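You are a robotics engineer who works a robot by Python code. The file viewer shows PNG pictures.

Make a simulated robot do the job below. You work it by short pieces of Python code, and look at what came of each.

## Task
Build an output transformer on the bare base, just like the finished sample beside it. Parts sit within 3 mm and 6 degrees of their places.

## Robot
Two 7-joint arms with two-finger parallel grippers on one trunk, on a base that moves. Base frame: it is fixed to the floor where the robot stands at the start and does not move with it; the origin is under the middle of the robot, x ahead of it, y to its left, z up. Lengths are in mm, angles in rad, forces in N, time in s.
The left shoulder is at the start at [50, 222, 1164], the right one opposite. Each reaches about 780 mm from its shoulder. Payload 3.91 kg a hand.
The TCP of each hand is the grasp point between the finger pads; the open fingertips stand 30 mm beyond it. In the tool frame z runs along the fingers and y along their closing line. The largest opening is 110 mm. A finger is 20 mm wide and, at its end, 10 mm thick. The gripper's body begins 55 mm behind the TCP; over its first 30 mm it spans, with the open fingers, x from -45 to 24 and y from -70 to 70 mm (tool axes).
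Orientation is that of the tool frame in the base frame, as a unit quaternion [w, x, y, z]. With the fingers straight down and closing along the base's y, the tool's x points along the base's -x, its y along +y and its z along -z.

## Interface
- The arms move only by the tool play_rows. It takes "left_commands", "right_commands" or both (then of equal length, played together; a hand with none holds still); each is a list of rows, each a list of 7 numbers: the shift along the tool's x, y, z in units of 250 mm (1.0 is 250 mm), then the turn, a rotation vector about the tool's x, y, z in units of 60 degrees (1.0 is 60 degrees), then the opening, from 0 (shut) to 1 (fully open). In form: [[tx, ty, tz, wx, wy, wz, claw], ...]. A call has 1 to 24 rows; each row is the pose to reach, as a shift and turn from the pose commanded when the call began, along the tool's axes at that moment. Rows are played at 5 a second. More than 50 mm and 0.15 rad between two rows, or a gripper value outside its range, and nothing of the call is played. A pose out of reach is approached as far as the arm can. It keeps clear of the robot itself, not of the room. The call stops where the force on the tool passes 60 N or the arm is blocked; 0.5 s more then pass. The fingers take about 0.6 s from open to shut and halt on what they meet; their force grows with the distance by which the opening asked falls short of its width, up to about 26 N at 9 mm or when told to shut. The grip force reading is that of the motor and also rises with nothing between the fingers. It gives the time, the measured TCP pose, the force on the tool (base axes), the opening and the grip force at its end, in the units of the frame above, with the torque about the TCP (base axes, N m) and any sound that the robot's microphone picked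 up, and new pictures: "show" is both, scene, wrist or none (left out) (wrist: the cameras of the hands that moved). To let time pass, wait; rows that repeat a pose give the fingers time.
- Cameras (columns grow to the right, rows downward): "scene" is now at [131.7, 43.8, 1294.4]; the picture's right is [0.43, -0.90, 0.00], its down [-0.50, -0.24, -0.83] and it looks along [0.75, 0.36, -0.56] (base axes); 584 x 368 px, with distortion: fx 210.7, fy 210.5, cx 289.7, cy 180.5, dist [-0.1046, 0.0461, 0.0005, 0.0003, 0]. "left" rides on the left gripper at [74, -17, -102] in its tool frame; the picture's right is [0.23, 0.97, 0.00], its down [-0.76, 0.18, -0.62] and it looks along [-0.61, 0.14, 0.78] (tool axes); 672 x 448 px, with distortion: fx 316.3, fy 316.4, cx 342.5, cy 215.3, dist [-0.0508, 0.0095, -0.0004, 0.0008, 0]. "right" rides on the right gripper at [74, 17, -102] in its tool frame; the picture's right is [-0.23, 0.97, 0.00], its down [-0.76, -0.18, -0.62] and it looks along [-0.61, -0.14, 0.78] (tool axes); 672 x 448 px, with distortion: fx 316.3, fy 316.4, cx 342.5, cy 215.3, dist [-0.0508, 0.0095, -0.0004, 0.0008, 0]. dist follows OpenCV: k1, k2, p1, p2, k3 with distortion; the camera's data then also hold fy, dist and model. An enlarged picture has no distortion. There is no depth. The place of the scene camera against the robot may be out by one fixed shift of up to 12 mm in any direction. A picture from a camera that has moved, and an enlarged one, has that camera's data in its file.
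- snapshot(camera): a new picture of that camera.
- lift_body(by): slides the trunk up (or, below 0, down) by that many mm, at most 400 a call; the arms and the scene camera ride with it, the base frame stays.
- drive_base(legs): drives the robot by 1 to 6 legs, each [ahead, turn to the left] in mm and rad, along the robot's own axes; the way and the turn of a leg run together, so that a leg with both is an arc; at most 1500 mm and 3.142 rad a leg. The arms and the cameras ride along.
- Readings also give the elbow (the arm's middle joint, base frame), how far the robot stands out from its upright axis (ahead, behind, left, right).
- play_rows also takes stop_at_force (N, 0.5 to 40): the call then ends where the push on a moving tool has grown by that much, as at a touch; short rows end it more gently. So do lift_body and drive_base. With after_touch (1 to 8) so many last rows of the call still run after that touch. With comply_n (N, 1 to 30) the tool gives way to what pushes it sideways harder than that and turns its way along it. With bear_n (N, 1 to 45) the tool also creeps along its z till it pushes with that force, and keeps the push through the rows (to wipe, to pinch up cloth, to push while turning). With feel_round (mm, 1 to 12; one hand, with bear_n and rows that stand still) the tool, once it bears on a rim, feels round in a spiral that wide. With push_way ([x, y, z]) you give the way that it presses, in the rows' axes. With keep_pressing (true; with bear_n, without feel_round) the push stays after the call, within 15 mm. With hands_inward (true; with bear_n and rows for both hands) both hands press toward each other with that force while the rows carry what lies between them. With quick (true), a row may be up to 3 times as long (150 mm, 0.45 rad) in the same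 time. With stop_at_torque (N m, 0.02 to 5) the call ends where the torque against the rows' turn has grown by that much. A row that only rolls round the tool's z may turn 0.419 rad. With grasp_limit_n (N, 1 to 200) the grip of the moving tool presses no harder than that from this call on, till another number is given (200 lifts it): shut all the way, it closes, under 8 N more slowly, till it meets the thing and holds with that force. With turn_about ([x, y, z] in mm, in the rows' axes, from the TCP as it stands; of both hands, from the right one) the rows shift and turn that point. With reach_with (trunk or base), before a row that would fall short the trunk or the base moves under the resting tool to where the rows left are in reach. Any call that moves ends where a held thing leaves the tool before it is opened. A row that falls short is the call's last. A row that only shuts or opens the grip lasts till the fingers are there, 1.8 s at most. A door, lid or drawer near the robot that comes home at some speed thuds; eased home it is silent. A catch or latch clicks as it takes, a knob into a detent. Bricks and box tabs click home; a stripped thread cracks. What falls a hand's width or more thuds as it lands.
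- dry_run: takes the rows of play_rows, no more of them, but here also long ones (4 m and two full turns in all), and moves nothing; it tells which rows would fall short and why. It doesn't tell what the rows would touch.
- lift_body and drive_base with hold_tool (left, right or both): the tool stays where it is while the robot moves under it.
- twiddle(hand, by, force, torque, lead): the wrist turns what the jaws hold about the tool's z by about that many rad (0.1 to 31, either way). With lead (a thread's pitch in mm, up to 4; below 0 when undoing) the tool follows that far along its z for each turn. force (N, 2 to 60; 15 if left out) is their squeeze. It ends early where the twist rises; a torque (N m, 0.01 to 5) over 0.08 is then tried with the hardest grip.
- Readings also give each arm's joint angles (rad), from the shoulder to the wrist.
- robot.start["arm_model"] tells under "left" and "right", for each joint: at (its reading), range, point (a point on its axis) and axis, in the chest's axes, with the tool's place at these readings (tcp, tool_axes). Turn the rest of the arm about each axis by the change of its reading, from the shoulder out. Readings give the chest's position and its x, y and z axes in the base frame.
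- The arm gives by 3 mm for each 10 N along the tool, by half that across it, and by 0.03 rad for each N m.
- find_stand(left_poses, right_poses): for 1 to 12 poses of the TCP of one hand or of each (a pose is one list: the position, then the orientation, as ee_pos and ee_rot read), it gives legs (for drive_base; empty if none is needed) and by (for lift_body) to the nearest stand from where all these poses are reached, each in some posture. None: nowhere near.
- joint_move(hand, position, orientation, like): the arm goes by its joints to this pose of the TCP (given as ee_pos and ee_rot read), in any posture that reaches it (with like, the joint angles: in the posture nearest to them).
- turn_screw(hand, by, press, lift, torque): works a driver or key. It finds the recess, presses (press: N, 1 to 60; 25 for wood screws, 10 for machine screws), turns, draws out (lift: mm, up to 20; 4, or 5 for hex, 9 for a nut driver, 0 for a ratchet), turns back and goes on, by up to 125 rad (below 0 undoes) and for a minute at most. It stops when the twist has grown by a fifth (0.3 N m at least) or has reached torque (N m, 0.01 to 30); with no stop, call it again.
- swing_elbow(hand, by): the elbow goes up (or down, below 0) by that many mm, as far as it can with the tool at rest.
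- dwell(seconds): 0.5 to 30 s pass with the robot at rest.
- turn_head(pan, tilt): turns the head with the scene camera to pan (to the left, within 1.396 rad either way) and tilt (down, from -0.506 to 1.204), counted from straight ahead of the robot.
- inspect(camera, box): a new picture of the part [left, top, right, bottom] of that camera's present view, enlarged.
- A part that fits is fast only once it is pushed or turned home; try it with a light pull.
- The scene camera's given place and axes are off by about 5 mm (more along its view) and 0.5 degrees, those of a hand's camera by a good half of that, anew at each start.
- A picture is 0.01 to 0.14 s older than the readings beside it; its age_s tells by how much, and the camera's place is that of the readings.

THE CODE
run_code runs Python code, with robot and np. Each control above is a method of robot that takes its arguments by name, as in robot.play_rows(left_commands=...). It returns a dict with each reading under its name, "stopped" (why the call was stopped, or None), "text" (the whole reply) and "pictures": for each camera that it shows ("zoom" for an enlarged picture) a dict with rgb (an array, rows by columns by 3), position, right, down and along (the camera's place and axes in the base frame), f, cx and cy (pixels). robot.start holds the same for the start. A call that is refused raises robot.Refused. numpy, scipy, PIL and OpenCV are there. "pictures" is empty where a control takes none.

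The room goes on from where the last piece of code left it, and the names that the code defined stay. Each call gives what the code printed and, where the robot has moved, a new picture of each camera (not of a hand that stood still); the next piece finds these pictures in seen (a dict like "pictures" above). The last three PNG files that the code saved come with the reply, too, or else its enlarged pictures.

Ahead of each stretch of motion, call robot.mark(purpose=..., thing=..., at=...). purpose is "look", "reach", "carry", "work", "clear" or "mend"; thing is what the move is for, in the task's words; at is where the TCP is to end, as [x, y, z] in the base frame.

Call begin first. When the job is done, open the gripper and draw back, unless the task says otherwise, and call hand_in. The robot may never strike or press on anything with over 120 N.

Request:
begin()

```text
The code runs in /workdir/runs/start0.
clock: 0.0
left_ee_pos: [324.2, 290.5, 1124.9]
left_ee_rot: [0.0, -0.002, 1.0, -0.001]
left_wrist_force: [0.1, 0.1, -0.6]
left_ft_torque: [0.03, 0.02, -0.02]
left_finger_gap: 110.0
left_grip_force: 0.1
left_joint angles: [-0.164, 2.143, 0.473, 2.126, 2.187, -1.487, 0.716]
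left_elbow: [94.8, 467.5, 1329.7]
right_ee_pos: [340.8, -18.0, 1130.5]
right_ee_rot: [0.0, 0.001, 1.0, 0.001]
right_wrist_force: [0.1, 1.2, -0.4]
right_ft_torque: [0.01, -0.01, 0.02]
right_finger_gap: 109.8
right_grip_force: 0.0
right_joint angles: [1.721, 0.281, -1.194, 1.833, -1.307, 1.929, -1.513]
right_elbow: [336.3, -286.1, 1213.0]
trunk travel left (down, up): [-406.0, 76.0]
robot x, y, heading: [2.0, 3.7, 0.003]
stands out: [401.0, 293.0, 542.0, 347.0]
chest position: [-0.1, -0.7, 1163.7]
chest axes: [[1.0, 0.0, 0.0], [0.0, 1.0, 0.0], [0.0, 0.0, 1.0]]
head pan, tilt: [0.447, 0.592]
at 0 s; pictures: scene, right, left
```

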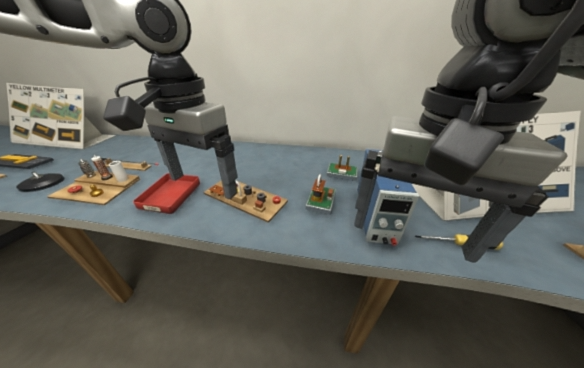

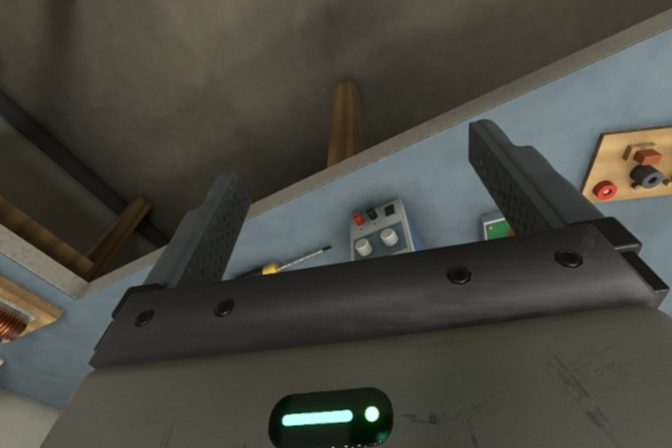

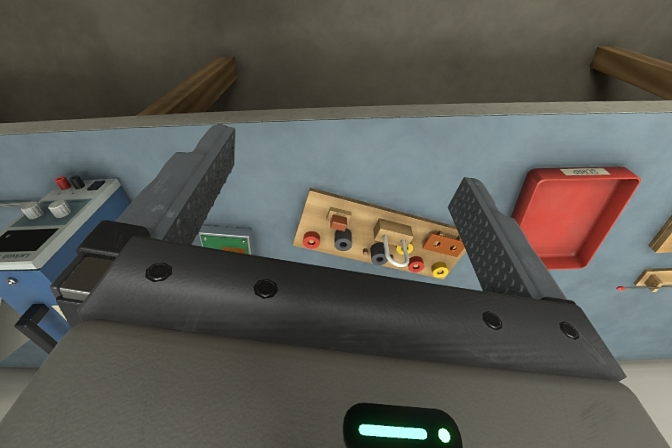

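```python
from PIL import Image
import cv2
print(robot.start.keys())
print(robot.start['pictures'].keys())
for k,p in robot.start['pictures'].items():
    print(k,{a:b for a,b in p.items() if a!='rgb'})
r1=robot.inspect(camera='scene',box=[290,140,380,220])
r2=robot.inspect(camera='scene',box=[195,165,295,228])
r3=robot.inspect(camera='left',box=[285,175,475,295])
for r in (r1,r2,r3):
    p=r['pictures']['zoom'];print(p['rgb'].shape,{a:b for a,b in p.items() if a!='rgb'})
```

```text
dict_keys(['stopped', 'text', 'clock', 'left_ee_pos', 'left_ee_rot', 'left_wrist_force', 'left_ft_torque', 'left_finger_gap', 'left_grip_force', 'left_joint angles', 'left_elbow', 'right_ee_pos', 'right_ee_rot', 'right_wrist_force', 'right_ft_torque', 'right_finger_gap', 'right_grip_force', 'right_joint angles', 'right_elbow', 'trunk travel left (down, up)', 'robot x, y, heading', 'stands out', 'chest position', 'chest axes', 'head pan, tilt', 'pictures', 'arm_model'])
dict_keys(['scene', 'right', 'left'])
scene {'position': array([ 131.7,   43.8, 1294.4]), 'right': array([ 0.4316, -0.9021,  0.    ]), 'down': array([-0.503 , -0.2407, -0.8301]), 'along': array([ 0.7488,  0.3583, -0.5576]), 'f': 210.7, 'cx': 289.7, 'cy': 180.5, 'fy': 210.5, 'dist': array([-0.1046,  0.0461,  0.0005,  0.0003,  0.    ]), 'model': 'radial', 'age_s': 0.041}
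right {'position': array([ 2.6560e+02, -3.0000e-01,  1.2337e+03]), 'right': array([0.2286, 0.9735, 0.0021]), 'down': array([ 0.7607, -0.1799,  0.6237]), 'along': array([ 0.6076, -0.1409, -0.7816]), 'f': 316.3, 'cx': 342.5, 'cy': 215.3, 'fy': 316.4, 'dist': array([-0.0508,  0.0095, -0.0004,  0.0008,  0.    ]), 'model': 'radial', 'age_s': 0.04}
left {'position': array([ 250.2,  273.8, 1227.4]), 'right': array([-0.2284,  0.9735, -0.0014]), 'down': array([0.7609, 0.1793, 0.6236]), 'along': array([ 0.6074,  0.1414, -0.7817]), 'f': 316.3, 'cx': 342.5, 'cy': 215.3, 'fy': 316.4, 'dist': array([-0.0508,  0.0095, -0.0004,  0.0008,  0.    ]), 'model': 'radial', 'age_s': 0.054}
(372, 584, 3) {'position': array([ 131.7,   43.8, 1294.4]), 'right': array([ 0.4316, -0.9021,  0.    ]), 'down': array([-0.503 , -0.2407, -0.8301]), 'along': array([ 0.7488,  0.3583, -0.5576]), 'f': 958.4, 'cx': 81.5, 'cy': 188.3, 'age_s': 0.041}
(372, 584, 3) {'position': array([ 131.7,   43.8, 1294.4]), 'right': array([ 0.4316, -0.9021,  0.    ]), 'down': array([-0.503 , -0.2407, -0.8301]), 'along': array([ 0.7488,  0.3583, -0.5576]), 'f': 1201.4, 'cx': 553.4, 'cy': 92.2, 'age_s': 0.041}
(448, 672, 3) {'position': array([ 250.2,  273.8, 1227.4]), 'right': array([-0.2284,  0.9735, -0.0014]), 'down': array([0.7609, 0.1793, 0.6236]), 'along': array([ 0.6074,  0.1414, -0.7817]), 'f': 1108.2, 'cx': 202.6, 'cy': 153.7, 'age_s': 0.054}
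at 0 s; pictures: 002_zoom.png, 003_zoom.png, 004_zoom.png
```

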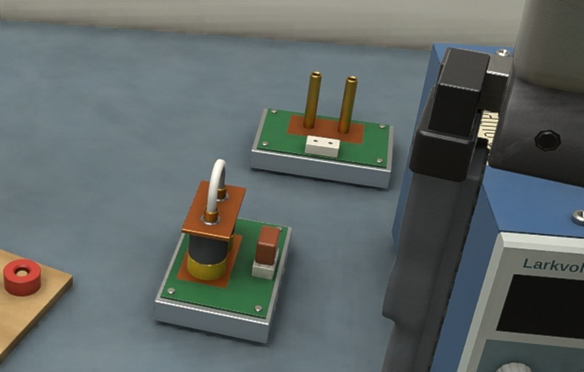

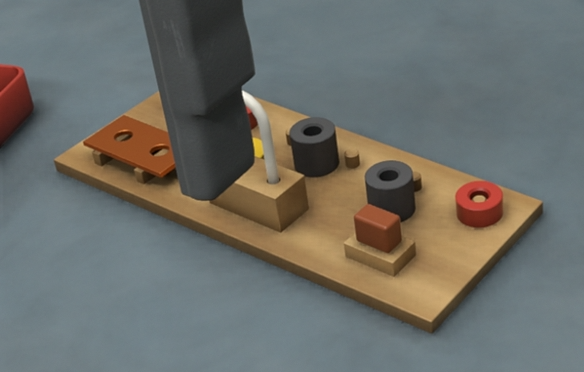

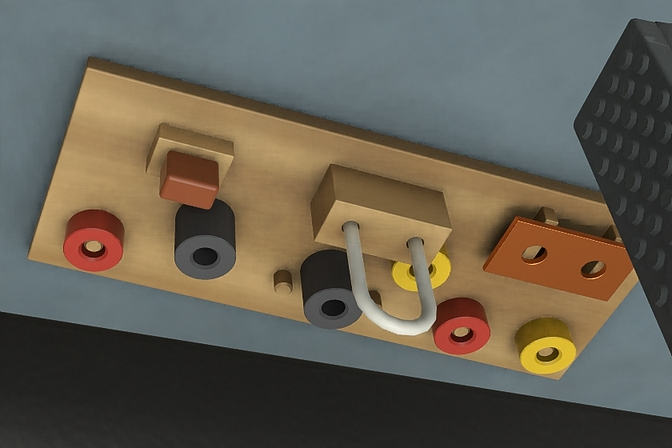

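```python
P={}
def zoom(cam,box,name=None,scale=2):
    r=robot.inspect(camera=cam,box=box)
    p=r['pictures']['zoom']
    if name:
        P[name]=p
        im=Image.fromarray(p['rgb']); im=im.resize((im.width*scale,im.height*scale),Image.LANCZOS); im.save(name+'.png')
    return p
P['s_both']=r1['pictures']['zoom'];P['s_board']=r2['pictures']['zoom'];P['l_board']=r3['pictures']['zoom']
for n,b in (('s_sample',[295,170,345,218]),('s_base',[320,150,365,185])):
    p=zoom('scene',b,n); print(p['f'],p['cx'],p['cy'],p['rgb'].shape)
p=zoom('left',[180,210,270,270],'l_sample')
```

```text
1617.1 57.2 81.2 (372, 584, 3)
2204.4 -266.4 324.4 (372, 584, 3)
at 0 s; pictures: s_sample.png, s_base.png, l_sample.png
```

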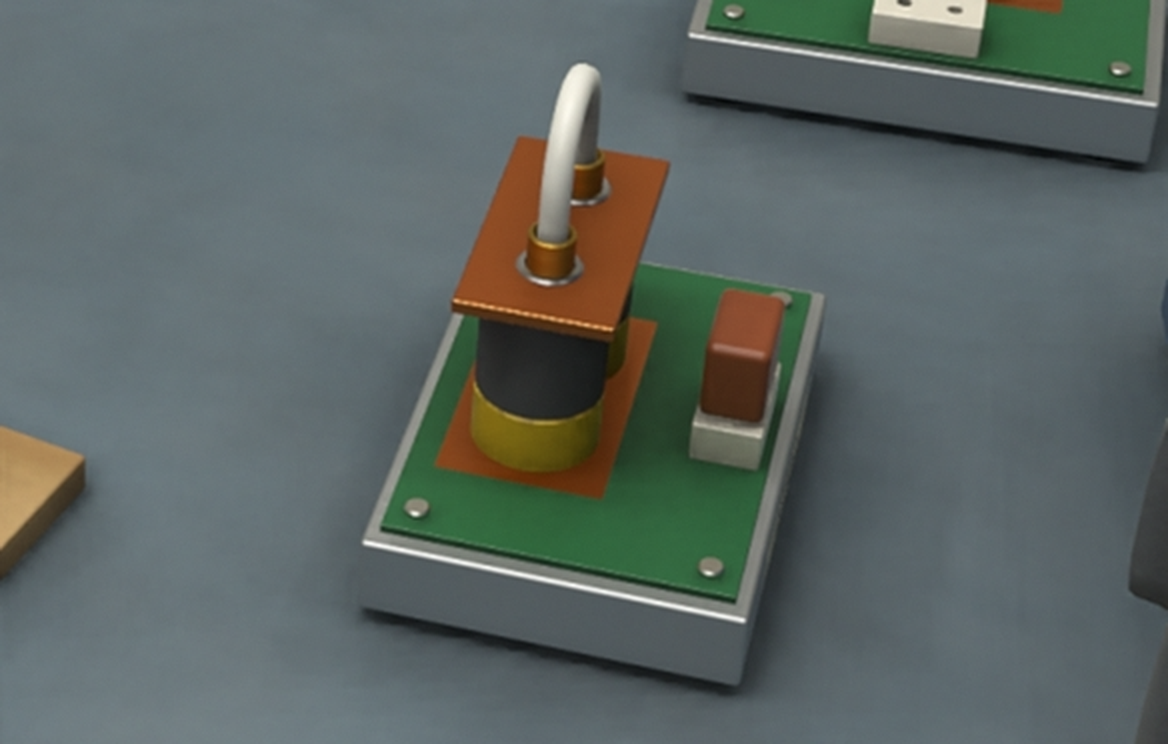

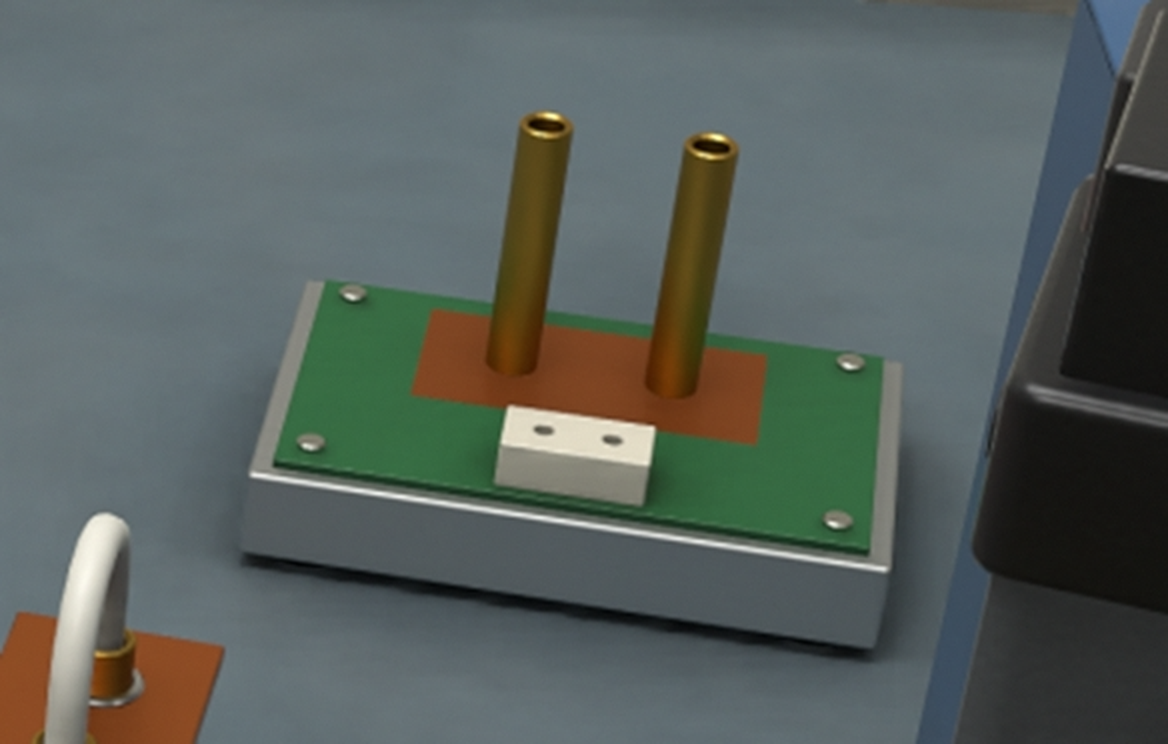

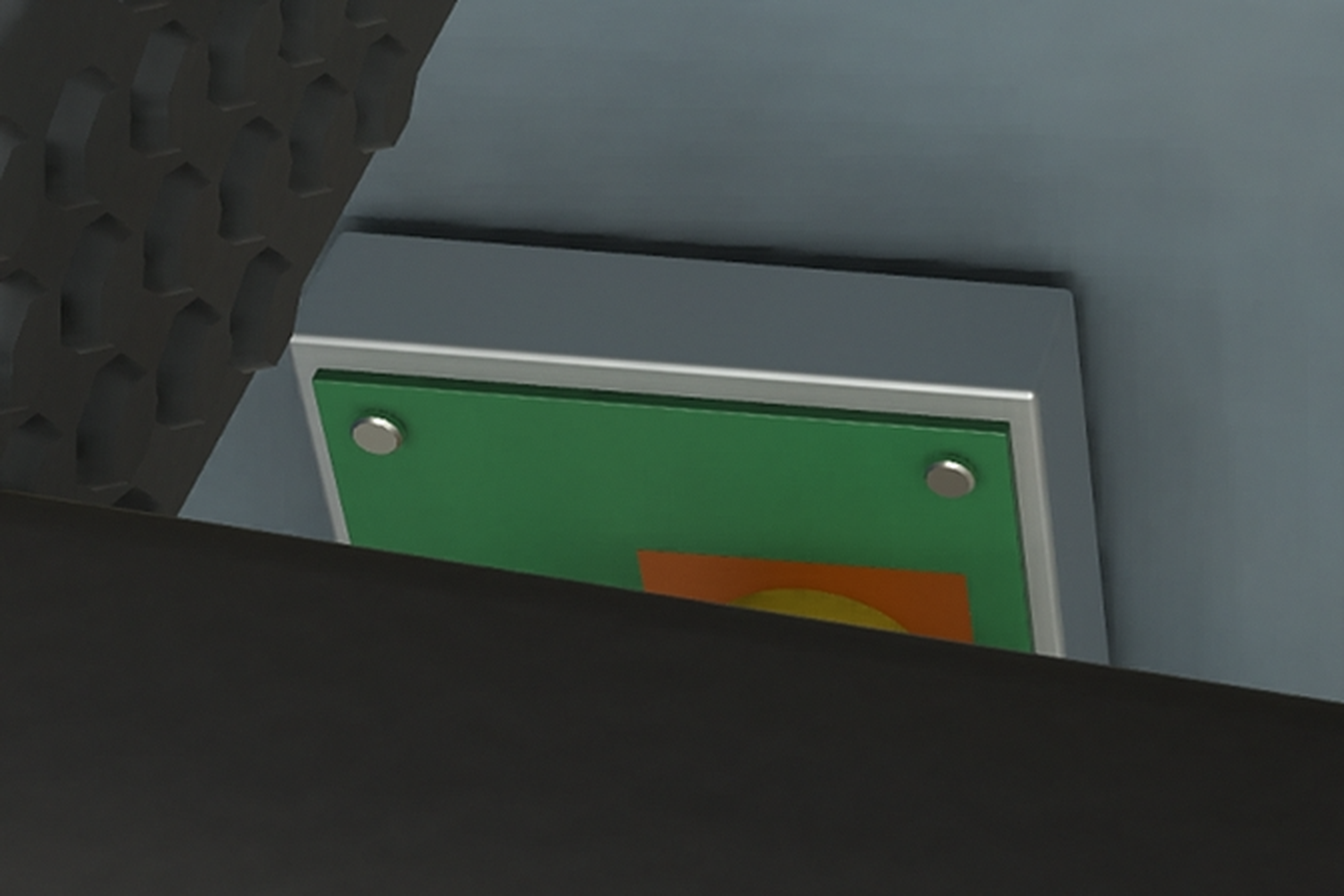

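```python
from scipy.spatial.transform import Rotation as Rot
np.set_printoptions(precision=2,suppress=True)
def ray(p,u,v):
    if 'dist' in p:
        K=np.array([[p['f'],0,p['cx']],[0,p.get('fy',p['f']),p['cy']],[0,0,1]])
        x,y=cv2.undistortPoints(np.array([[[u,v]]],float),K,np.array(p['dist']))[0,0]
    else:
        x,y=(u-p['cx'])/p['f'],(v-p['cy'])/p['f']
    d=p['along']+x*p['right']+y*p['down']
    return np.array(p['position'],float),d/np.linalg.norm(d)
def proj(p,X):
    d=np.array(X,float)-p['position']
    x,y,z=d@p['right'],d@p['down'],d@p['along']
    x,y=x/z,y/z
    if 'dist' in p:
        k1,k2,p1,p2,k3=p['dist'];r2=x*x+y*y
        s=1+k1*r2+k2*r2*r2
        x,y=x*s+2*p1*x*y+p2*(r2+2*x*x),y*s+p1*(r2+2*y*y)+2*p2*x*y
    return np.array([p['f']*x+p['cx'],p.get('fy',p['f'])*y+p['cy']]).T
def onz(p,u,v,z):
    o,d=ray(p,u,v);return o+d*(z-o[2])/d[2]
def tri(*obs):
    A=np.zeros((3,3));b=np.zeros(3);rs=[ray(*o) for o in obs]
    for o,d in rs:
        M=np.eye(3)-np.outer(d,d);A+=M;b+=M@o
    X=np.linalg.solve(A,b)
    return X,np.array([np.linalg.norm(np.cross(X-o,d)) for o,d in rs])
S,L=P['s_board'],P['l_board']
for n,a,b in [('red',(479,194),(93,247)),('grey1',(390,174),(205,256)),('grey2',(313,130),(333,307)),('corner',(433,322),(89,69)),('corner2',(543,203),(28,259)),('hole1',(160,151),(534,253)),('hole2',(122,136),(594,269)),('U',(273,180),(350,227))]:
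    print(n,*tri((S,*a),(L,*b)))
for n,a,b in [('scr1',(416/2,507/2),(950/2,479/2)),('scr2',(710/2,566/2),(377/2,435/2))]:
    print(n,*tri((P['s_sample'],*a),(P['l_sample'],*b)))
p=zoom('right',[570,120,672,215],'r_board')
p=zoom('right',[465,195,535,245],'r_sample')
p=zoom('scene',[0,60,584,300],'s_all')
```

```text
red [578.24 302.35 882.24] [0.4 0.4]
grey1 [561.67 347.75 893.01] [0.91 0.91]
grey2 [576.07 407.84 895.  ] [1.33 1.33]
corner [500.29 286.36 863.02] [1.32 1.32]
corner2 [606.18 276.56 865.89] [1.62 1.62]
hole1 [536.29 486.95 882.05] [2.14 2.14]
hole2 [536.65 514.48 884.34] [2.65 2.65]
U [529.61 400.84 894.61] [1.93 1.93]
scr1 [602.71 202.63 881.9 ] [0.95 0.95]
scr2 [610.78 145.1  881.45] [0.64 0.64]
at 0 s; pictures: r_board.png, r_sample.png, s_all.png
```

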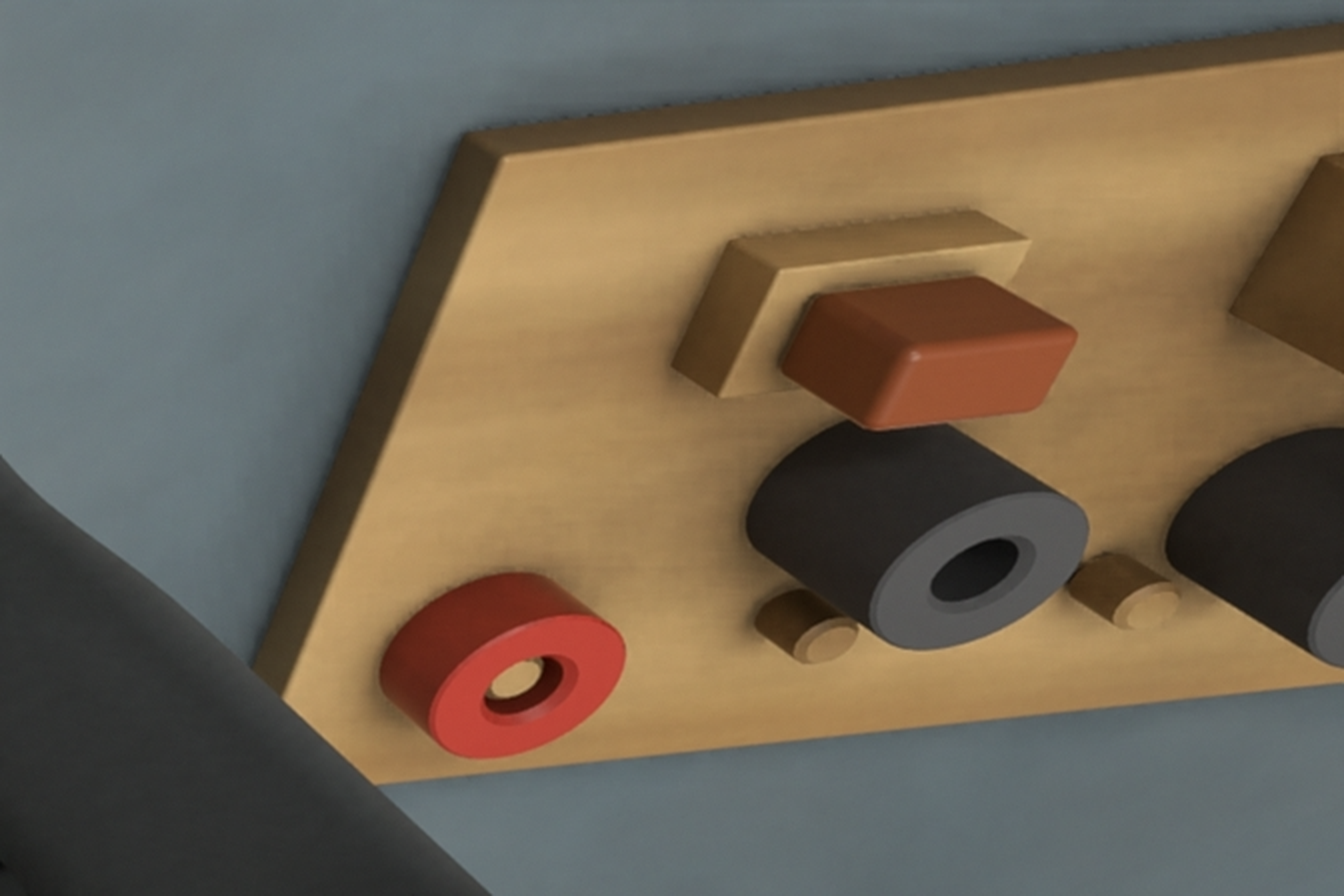

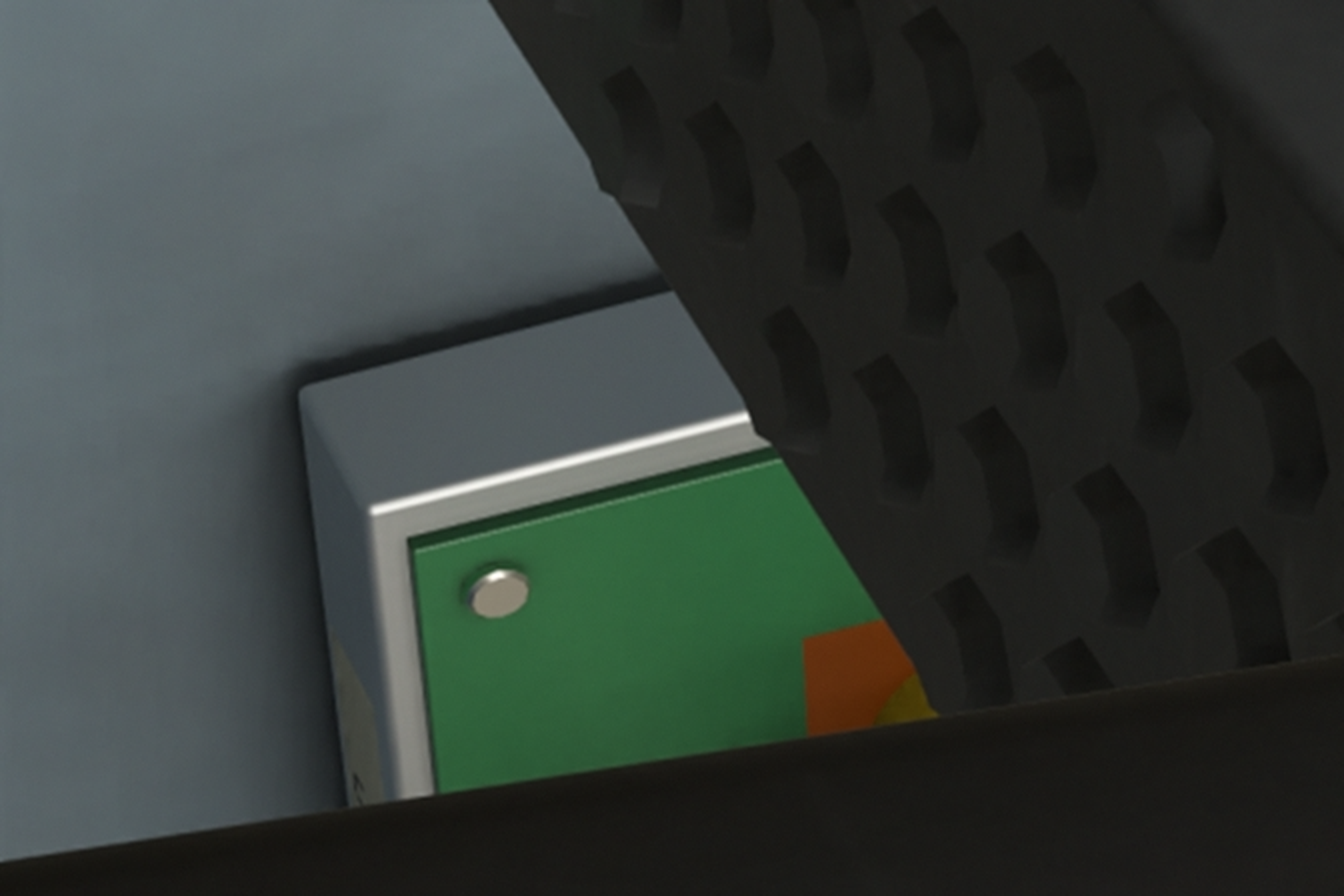

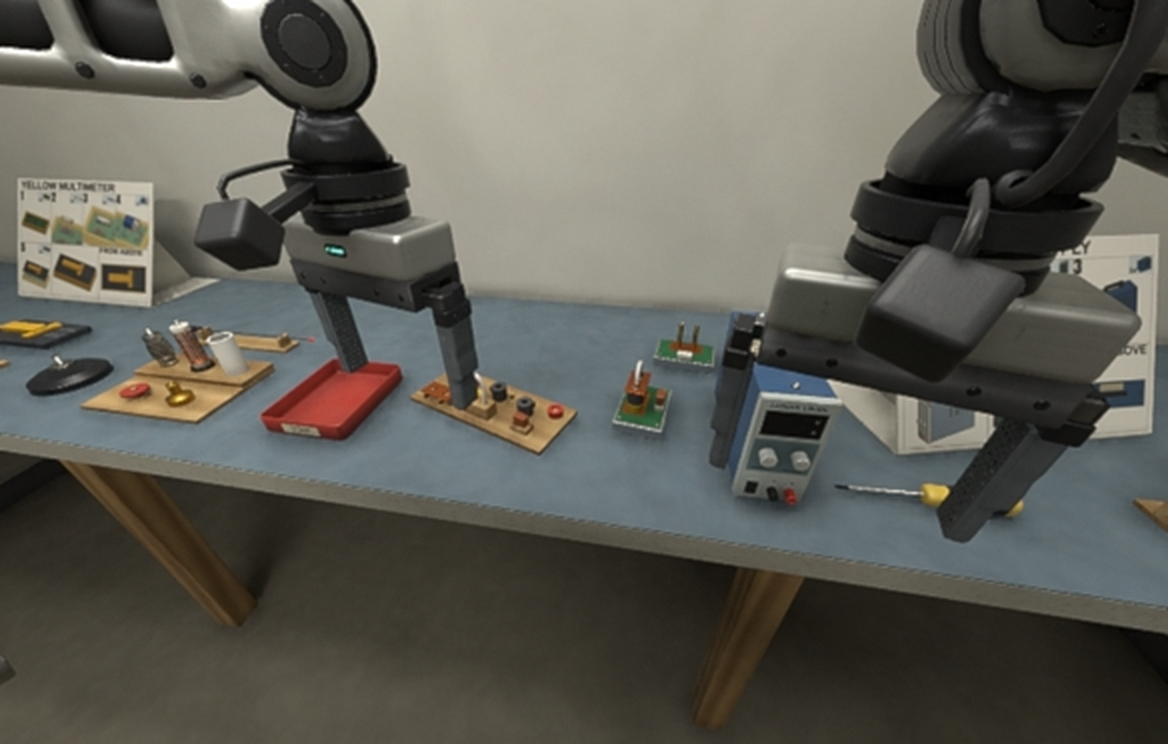

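```python
B=P['s_base'];SS=P['s_sample'];RB=P['r_board']
for n,uv in dict(s1=(352,293),s2=(850,361),s3=(838,519),s4=(311,441)).items(): print(n,onz(B,uv[0]/2,uv[1]/2,881.7))
for n,uv,top in (('t1',(512,361),(546,124)),('t2',(672,383),(711,146))):
    X=onz(B,uv[0]/2,uv[1]/2,880);print(n,X,[(z,proj(B,[X[0],X[1],z])*2) for z in (930,935,940)],top)
for n,uv in dict(s1=(416,507),s2=(710,566),s3=(780,299)).items(): print('samp',n,onz(SS,uv[0]/2,uv[1]/2,881.7))
print('LR')
for n,a,b in [('red',(527/2,686/2),(93,247)),('grey1',(980/2,570/2),(205,256)),('corner',(506/2,157/2),(89,69))]:
    print(n,*tri((RB,*a),(L,*b)))
print(tri((P['r_sample'],498/2,594/2),(P['l_sample'],377/2,437/2)))
sc=robot.start['pictures']['scene'];lf=robot.start['pictures']['left']
for uv in [(0,208),(200,237),(400,269),(583,302)]: print('edge',onz(sc,*uv,857))
for uv in [(0,135),(300,119),(670,112)]: print('edgeL',onz(lf,*uv,857))
for uv in [(250,149),(350,154)]: print('back',onz(sc,*uv,857))
for uv in [(366,241),(397,246)]: print('psu',onz(sc,*uv,857))
p=zoom('scene',[340,130,450,255],'s_psu')
p=zoom('left',[0,160,150,340],'l_psu')
print(robot.start['arm_model']['left'])
```

```text
s1 [868.6  209.25 881.7 ]
s2 [883.47 118.46 881.7 ]
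s3 [826.66 109.52 881.7 ]
s4 [812.36 200.6  881.7 ]
t1 [859.32 175.7  880.  ] [(930, array([548.51, 120.74])), (935, array([552.31,  95.8 ])), (940, array([556.14,  70.67]))] (546, 124)
t2 [864.12 146.91 880.  ] [(930, array([714.49, 141.48])), (935, array([718.92, 116.4 ])), (940, array([723.38,  91.13]))] (711, 146)
samp s1 [601.51 202.56 881.7 ]
samp s2 [609.52 145.   881.7 ]
samp s3 [700.19 156.94 881.7 ]
LR
red [582.07 302.56 881.55] [1.91 1.91]
grey1 [564.07 347.78 894.17] [1.66 1.66]
corner [499.13 285.94 868.5 ] [0.89 0.89]
(array([612.51, 144.92, 882.2 ]), array([0.9, 0.9]))
edge [ 179.51 1090.84  857.  ]
edge [366.6  425.54 857.  ]
edge [494.63 -69.46 857.  ]
edge [ 579.2  -393.12  857.  ]
edgeL [ 510.46 -125.83  857.  ]
edgeL [404.65 256.62 857.  ]
edgeL [286.9  696.57 857.  ]
back [882.7  615.72 857.  ]
back [1038.93  167.84  857.  ]
psu [547.11  18.82 857.  ]
psu [563.71 -59.01 857.  ]
{'at': [-0.16389, 2.14239, 0.47351, 2.12529, 2.18742, -1.4872, 0.71541], 'range': [[-1.15192, 2.96706], [-0.40143, 2.56563], [-2.56563, 2.56563], [0.03491, 2.51327], [-2.86234, 2.86234], [-2.00713, 2.00713], [-3.00197, 3.00197]], 'point': [[50.0, 157.8, 0.0], [50.0, 222.2, 0.0], [57.9, 297.3, 47.7], [95.1, 467.6, 163.5], [175.9, 419.2, 167.4], [323.4, 291.4, 151.2], [323.4, 291.3, 96.2]], 'axis': [[0.0, -1.0, 0.0], [0.9866, 0.0, -0.1631], [-0.0883, -0.841, -0.5338], [0.3278, 0.4815, -0.8128], [-0.7532, 0.6526, 0.0828], [-0.6548, -0.7558, -0.0003], [-0.0007, 0.0002, 1.0]], 'slides': [False, False, False, False, False, False, False], 'tcp': [323.5, 291.3, -38.8], 'tool_axes': [[-1.0, -0.0014, -0.0007], [-0.0014, 1.0, -0.0002], [0.0007, -0.0002, -1.0]]}
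at 0 s; pictures: s_psu.png, l_psu.png
```

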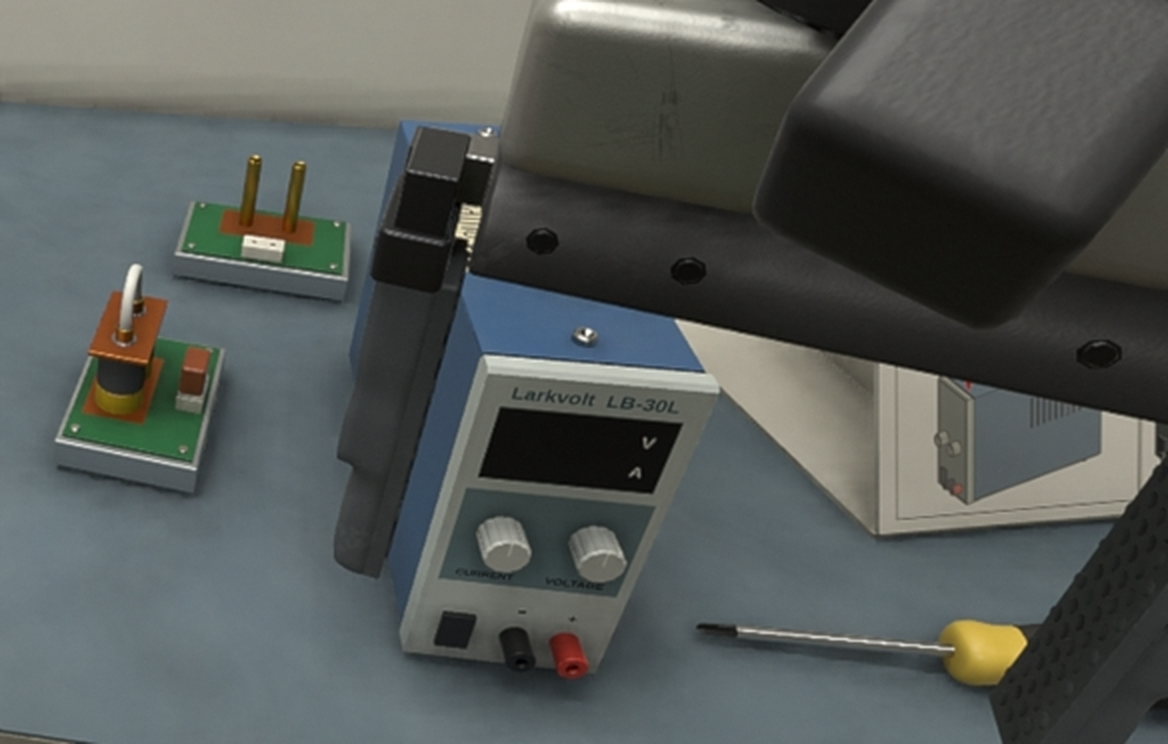

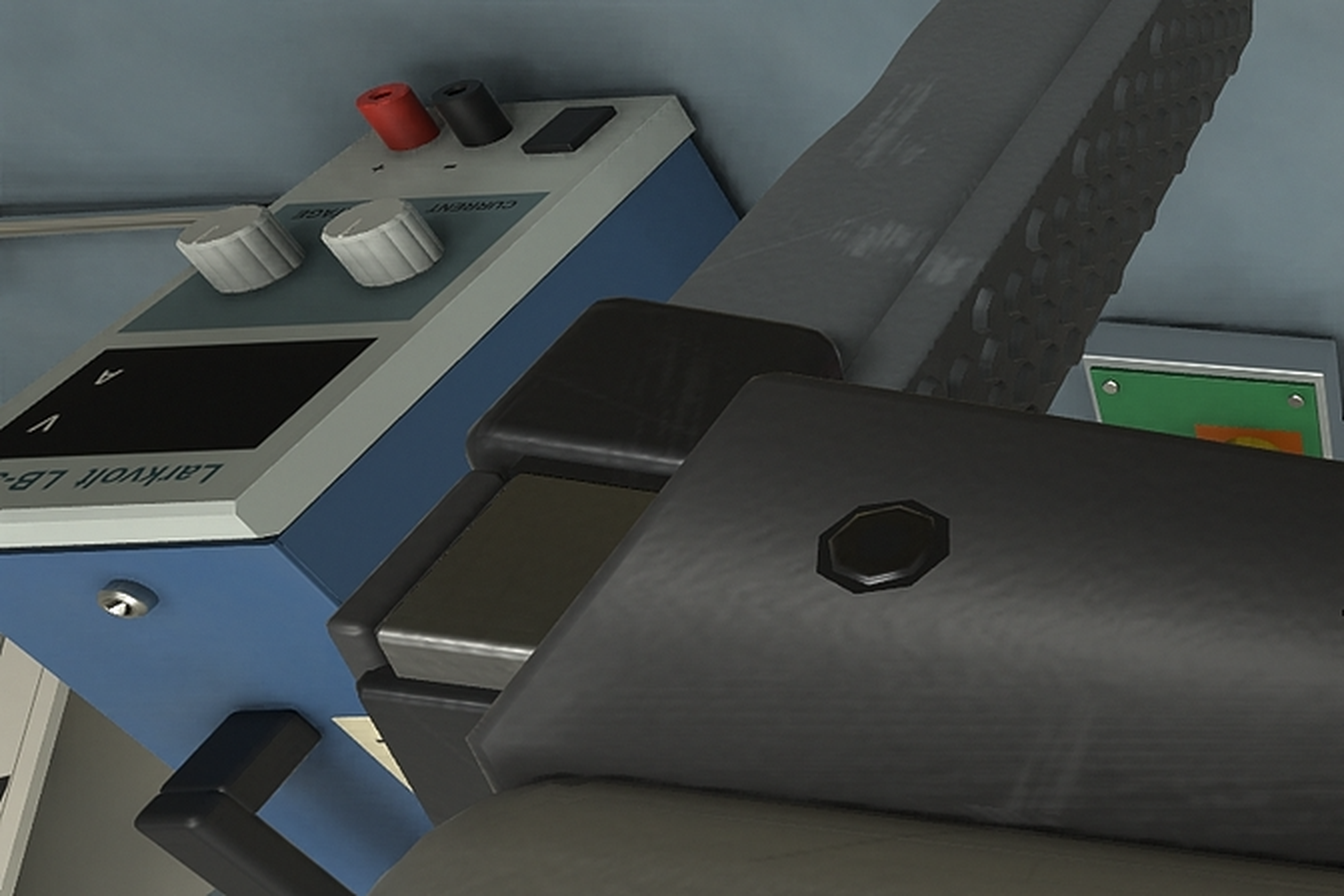

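```python
R0=np.array([[-1,0,0],[0,1,0],[0,0,-1.]])
def Ryaw(deg): return Rot.from_euler('z',deg,degrees=True).as_matrix()@R0
def q_of(R):
    x,y,z,w=Rot.from_matrix(R).as_quat();return [float(w),float(x),float(y),float(z)]
def R_of(q): return Rot.from_quat([q[1],q[2],q[3],q[0]]).as_matrix()
poses=[[864,147,912]+q_of(Ryaw(-81)),[864,147,1040]+q_of(Ryaw(-81)),[832,156,925]+q_of(Ryaw(9)),[590,505,900]+q_of(Ryaw(-81)),[525,340,920]+q_of(Ryaw(0)),[536,500,905]+q_of(Ryaw(-90)),[530,415,1020]+q_of(Ryaw(-90))]
r=robot.find_stand(left_poses=poses);print(r['text'])
for uv in [(352,351),(125,302)]: print('leg foot',onz(sc,*uv,0))
for uv in [(236,60),(597,52)]: print('leg footL',onz(lf,*uv,0))
for uv in [(385,280),(60,228)]: print('leg up',[onz(sc,*uv,z) for z in (300,500,700)])
print('psu top',tri((P['s_psu'],586/2,335/2),(P['l_psu'],122/2,604/2)))
for n,uv,z in [('y1',(421,270),882),('y2',(547,354),882),('r2',(461,333),882),('cap',(187,195),895),('u1',(350,227),892),('u2',(416,243),892),('peg',(283,284),878)]:
    print(n,onz(L,*uv,z))
p=zoom('left',[365,205,475,290],'l_b2')
p=zoom('left',[290,185,400,275],'l_b1')
p=zoom('scene',[306,175,336,203],'s_sample2')
```

```text
legs: [[225.0, 0.0], [0.0, -0.524]]
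by: 0.0
leg foot [594.27 -88.31   0.  ]
leg foot [ 231.09 1209.73    0.  ]
leg footL [593.62 -43.05   0.  ]
leg footL [ 258.9  1217.84    0.  ]
leg up [array([ 857.7 , -145.52,  300.  ]), array([ 711.68, -107.44,  500.  ]), array([565.67, -69.37, 700.  ])]
leg up [array([ 302.6 , 1812.46,  300.  ]), array([ 268.23, 1456.74,  500.  ]), array([ 233.86, 1101.01,  700.  ])]
psu top (array([ 579.85,  -12.58, 1022.41]), array([0.44, 0.44]))
y1 [559.79 443.51 882.  ]
y2 [597.93 519.58 882.  ]
r2 [593.63 475.32 882.  ]
cap [530.24 332.69 895.  ]
u1 [534.3  401.84 892.  ]
u2 [536.56 431.16 892.  ]
peg [585.7  388.76 878.  ]
at 0 s; pictures: scene, l_b2.png, l_b1.png, s_sample2.png
```

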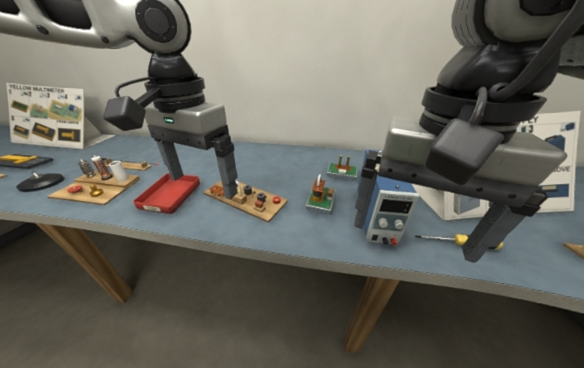

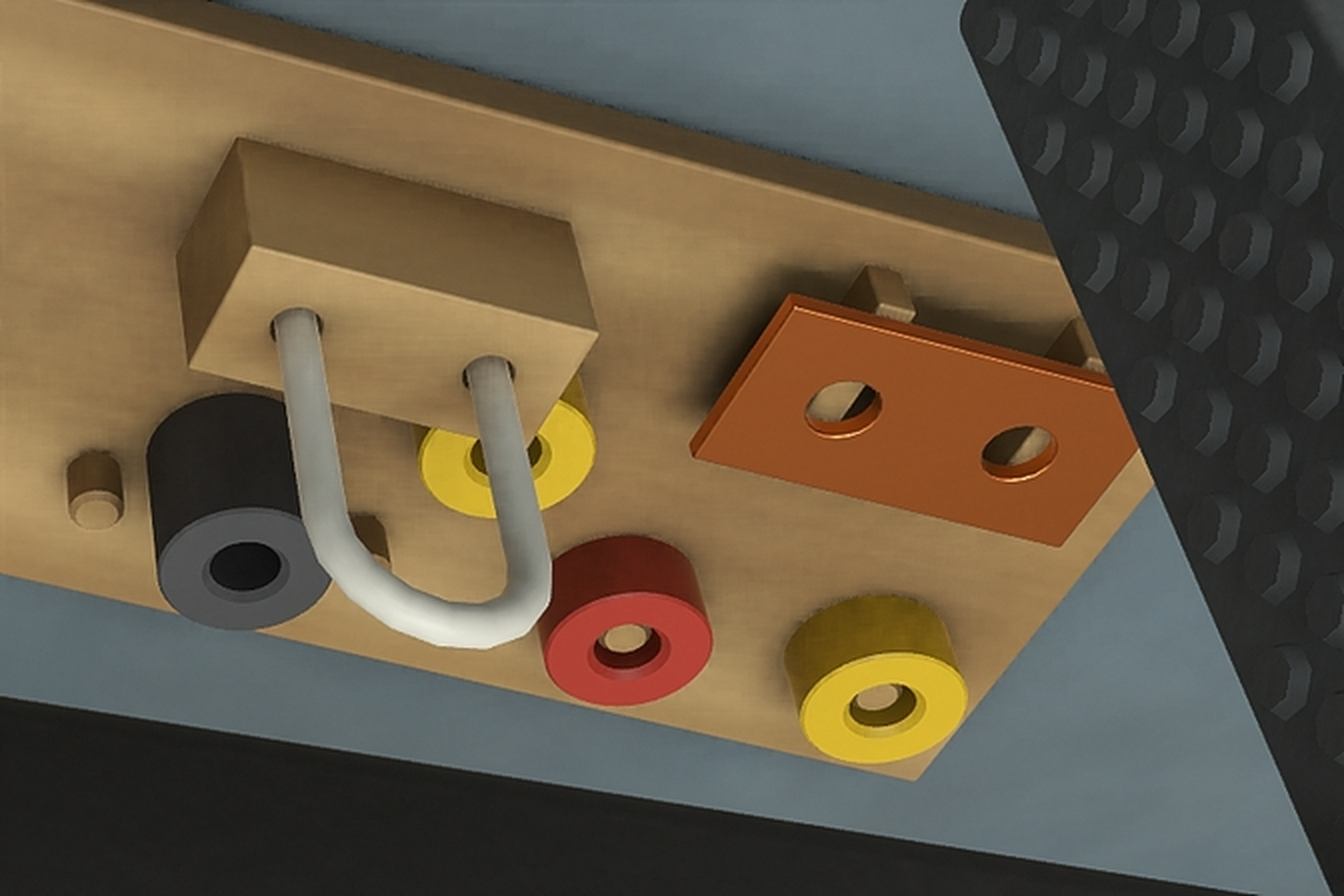

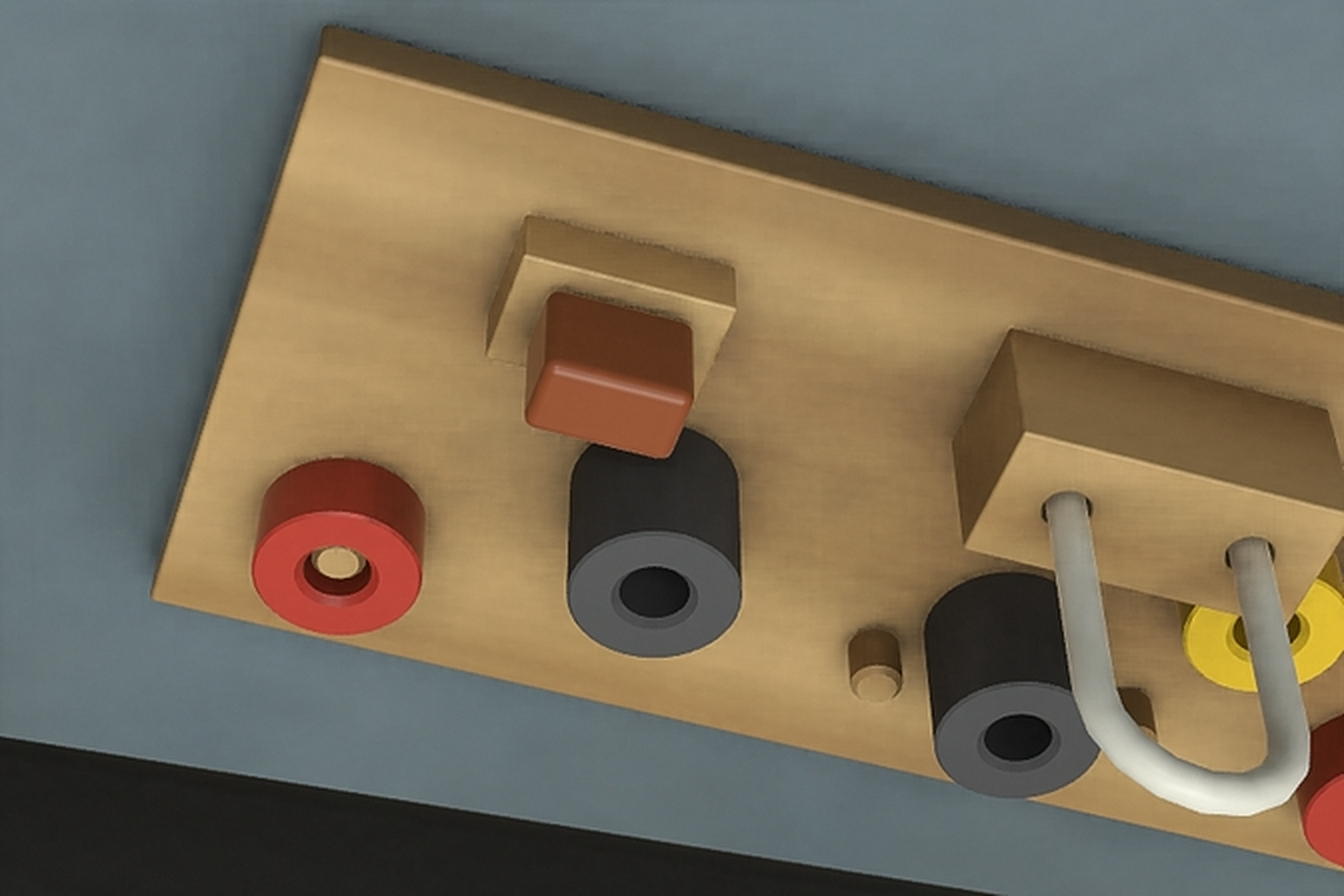

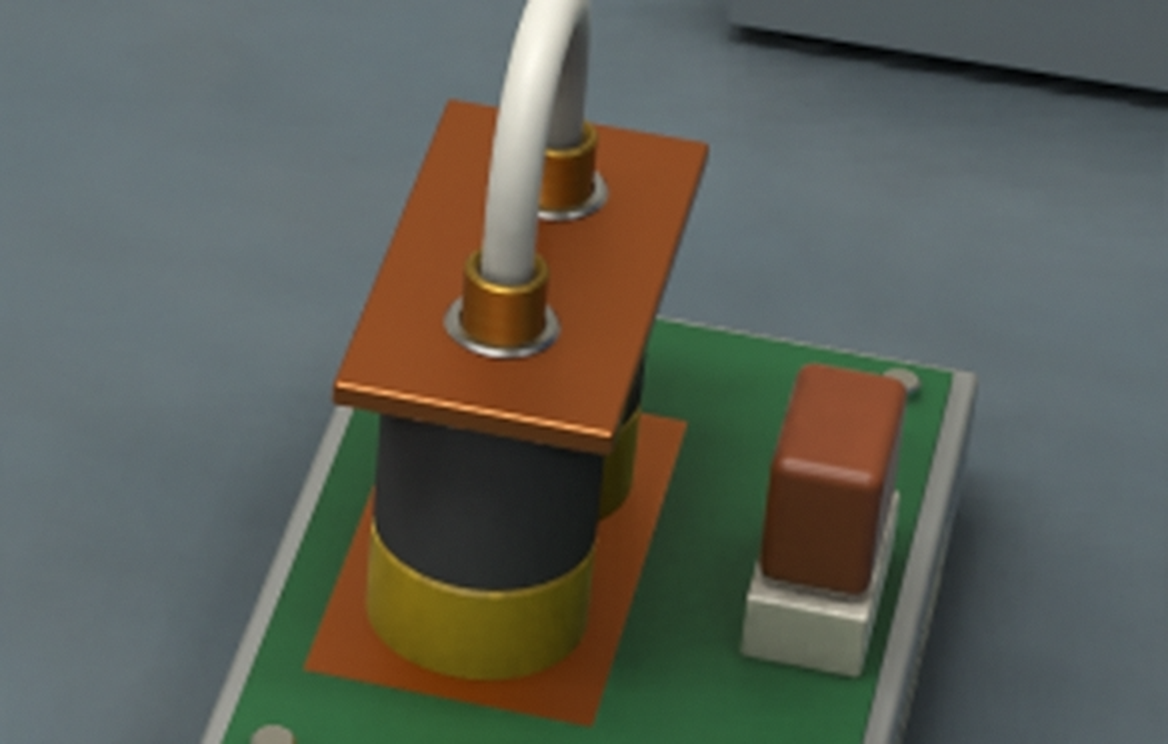

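```python
rt=robot.start['pictures']['right']
print('foot',tri((sc,352,351),(lf,235,66),(rt,347,81)))
print('card bl',onz(sc,449,226,857),'br',onz(sc,576,217,857))
X=onz(sc,576,217,857)
for z in (1050,1100,1150,1200): print(z,proj(sc,[X[0],X[1],z]))
p=zoom('right',[250,60,450,200],'r_leg',1)
p=zoom('right',[0,180,200,400],'r_right',1)
p=zoom('scene',[0,75,170,215],'s_left',2)
```

```text
foot (array([ 638.97,  -80.02, -114.72]), array([20.32, 11.1 , 16.53]))
card bl [ 704.96 -198.64  857.  ] br [ 914.93 -541.07  857.  ]
1050 [673.01 158.56]
1100 [718.91 135.38]
1150 [783.14 105.  ]
1200 [876.88  62.53]
at 0 s; pictures: r_leg.png, r_right.png, s_left.png
```

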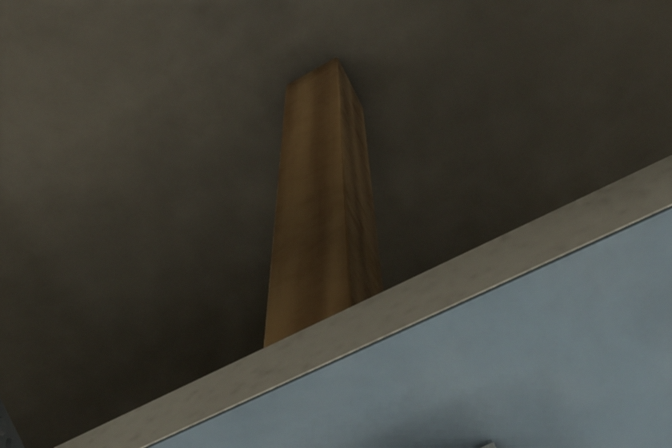

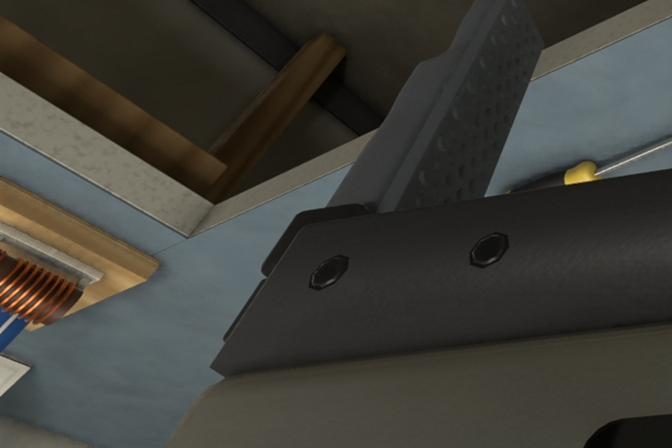

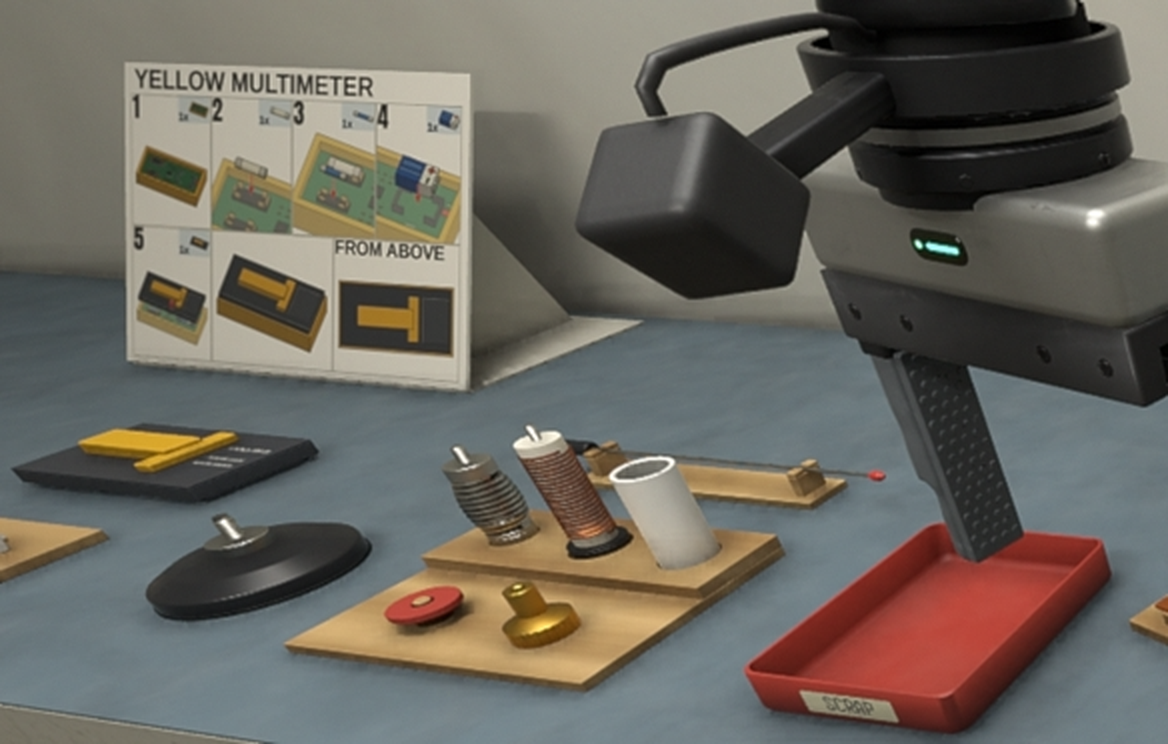

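```python
print(onz(rt,349,79,0),onz(rt,336,86,0))
robot.mark(purpose='reach',thing='stand at the bare base and the parts',at=[628,80,1125])
r=robot.drive_base(legs=[[150,0],[55,-0.524]])
print(r['text']); last=r
```

```text
[595.8  -50.33   0.  ] [ 609.48 -103.76   -0.  ]
clock: 2.9
left_ee_pos: [626.7, 80.9, 1127.8]
left_ee_rot: [0.0, 0.253, 0.967, 0.0]
left_wrist_force: [-0.3, -0.9, 0.2]
left_ft_torque: [-0.06, 0.0, 0.01]
left_finger_gap: 110.0
left_grip_force: 0.1
left_joint angles: [-0.166, 2.145, 0.475, 2.122, 2.189, -1.487, 0.714]
left_elbow: [514.3, 344.3, 1327.1]
right_ee_pos: [487.1, -196.1, 1130.6]
right_ee_rot: [0.001, 0.256, 0.967, 0.002]
right_wrist_force: [-0.2, 0.0, -0.5]
right_ft_torque: [-0.03, -0.02, -0.01]
right_finger_gap: 109.8
right_grip_force: 0.1
right_joint angles: [1.721, 0.281, -1.194, 1.834, -1.307, 1.927, -1.511]
right_elbow: [353.1, -426.2, 1215.0]
trunk travel left (down, up): [-406.0, 76.0]
robot x, y, heading: [199.3, -10.4, -0.51]
stands out: [400.0, 293.0, 542.0, 347.0]
chest position: [200.8, -11.9, 1163.6]
chest axes: [[0.8706, -0.4921, 0.0004], [0.4921, 0.8706, -0.0002], [-0.0002, 0.0004, 1.0]]
head pan, tilt: [0.447, 0.592]
at 3 s; pictures: scene, right, left
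```

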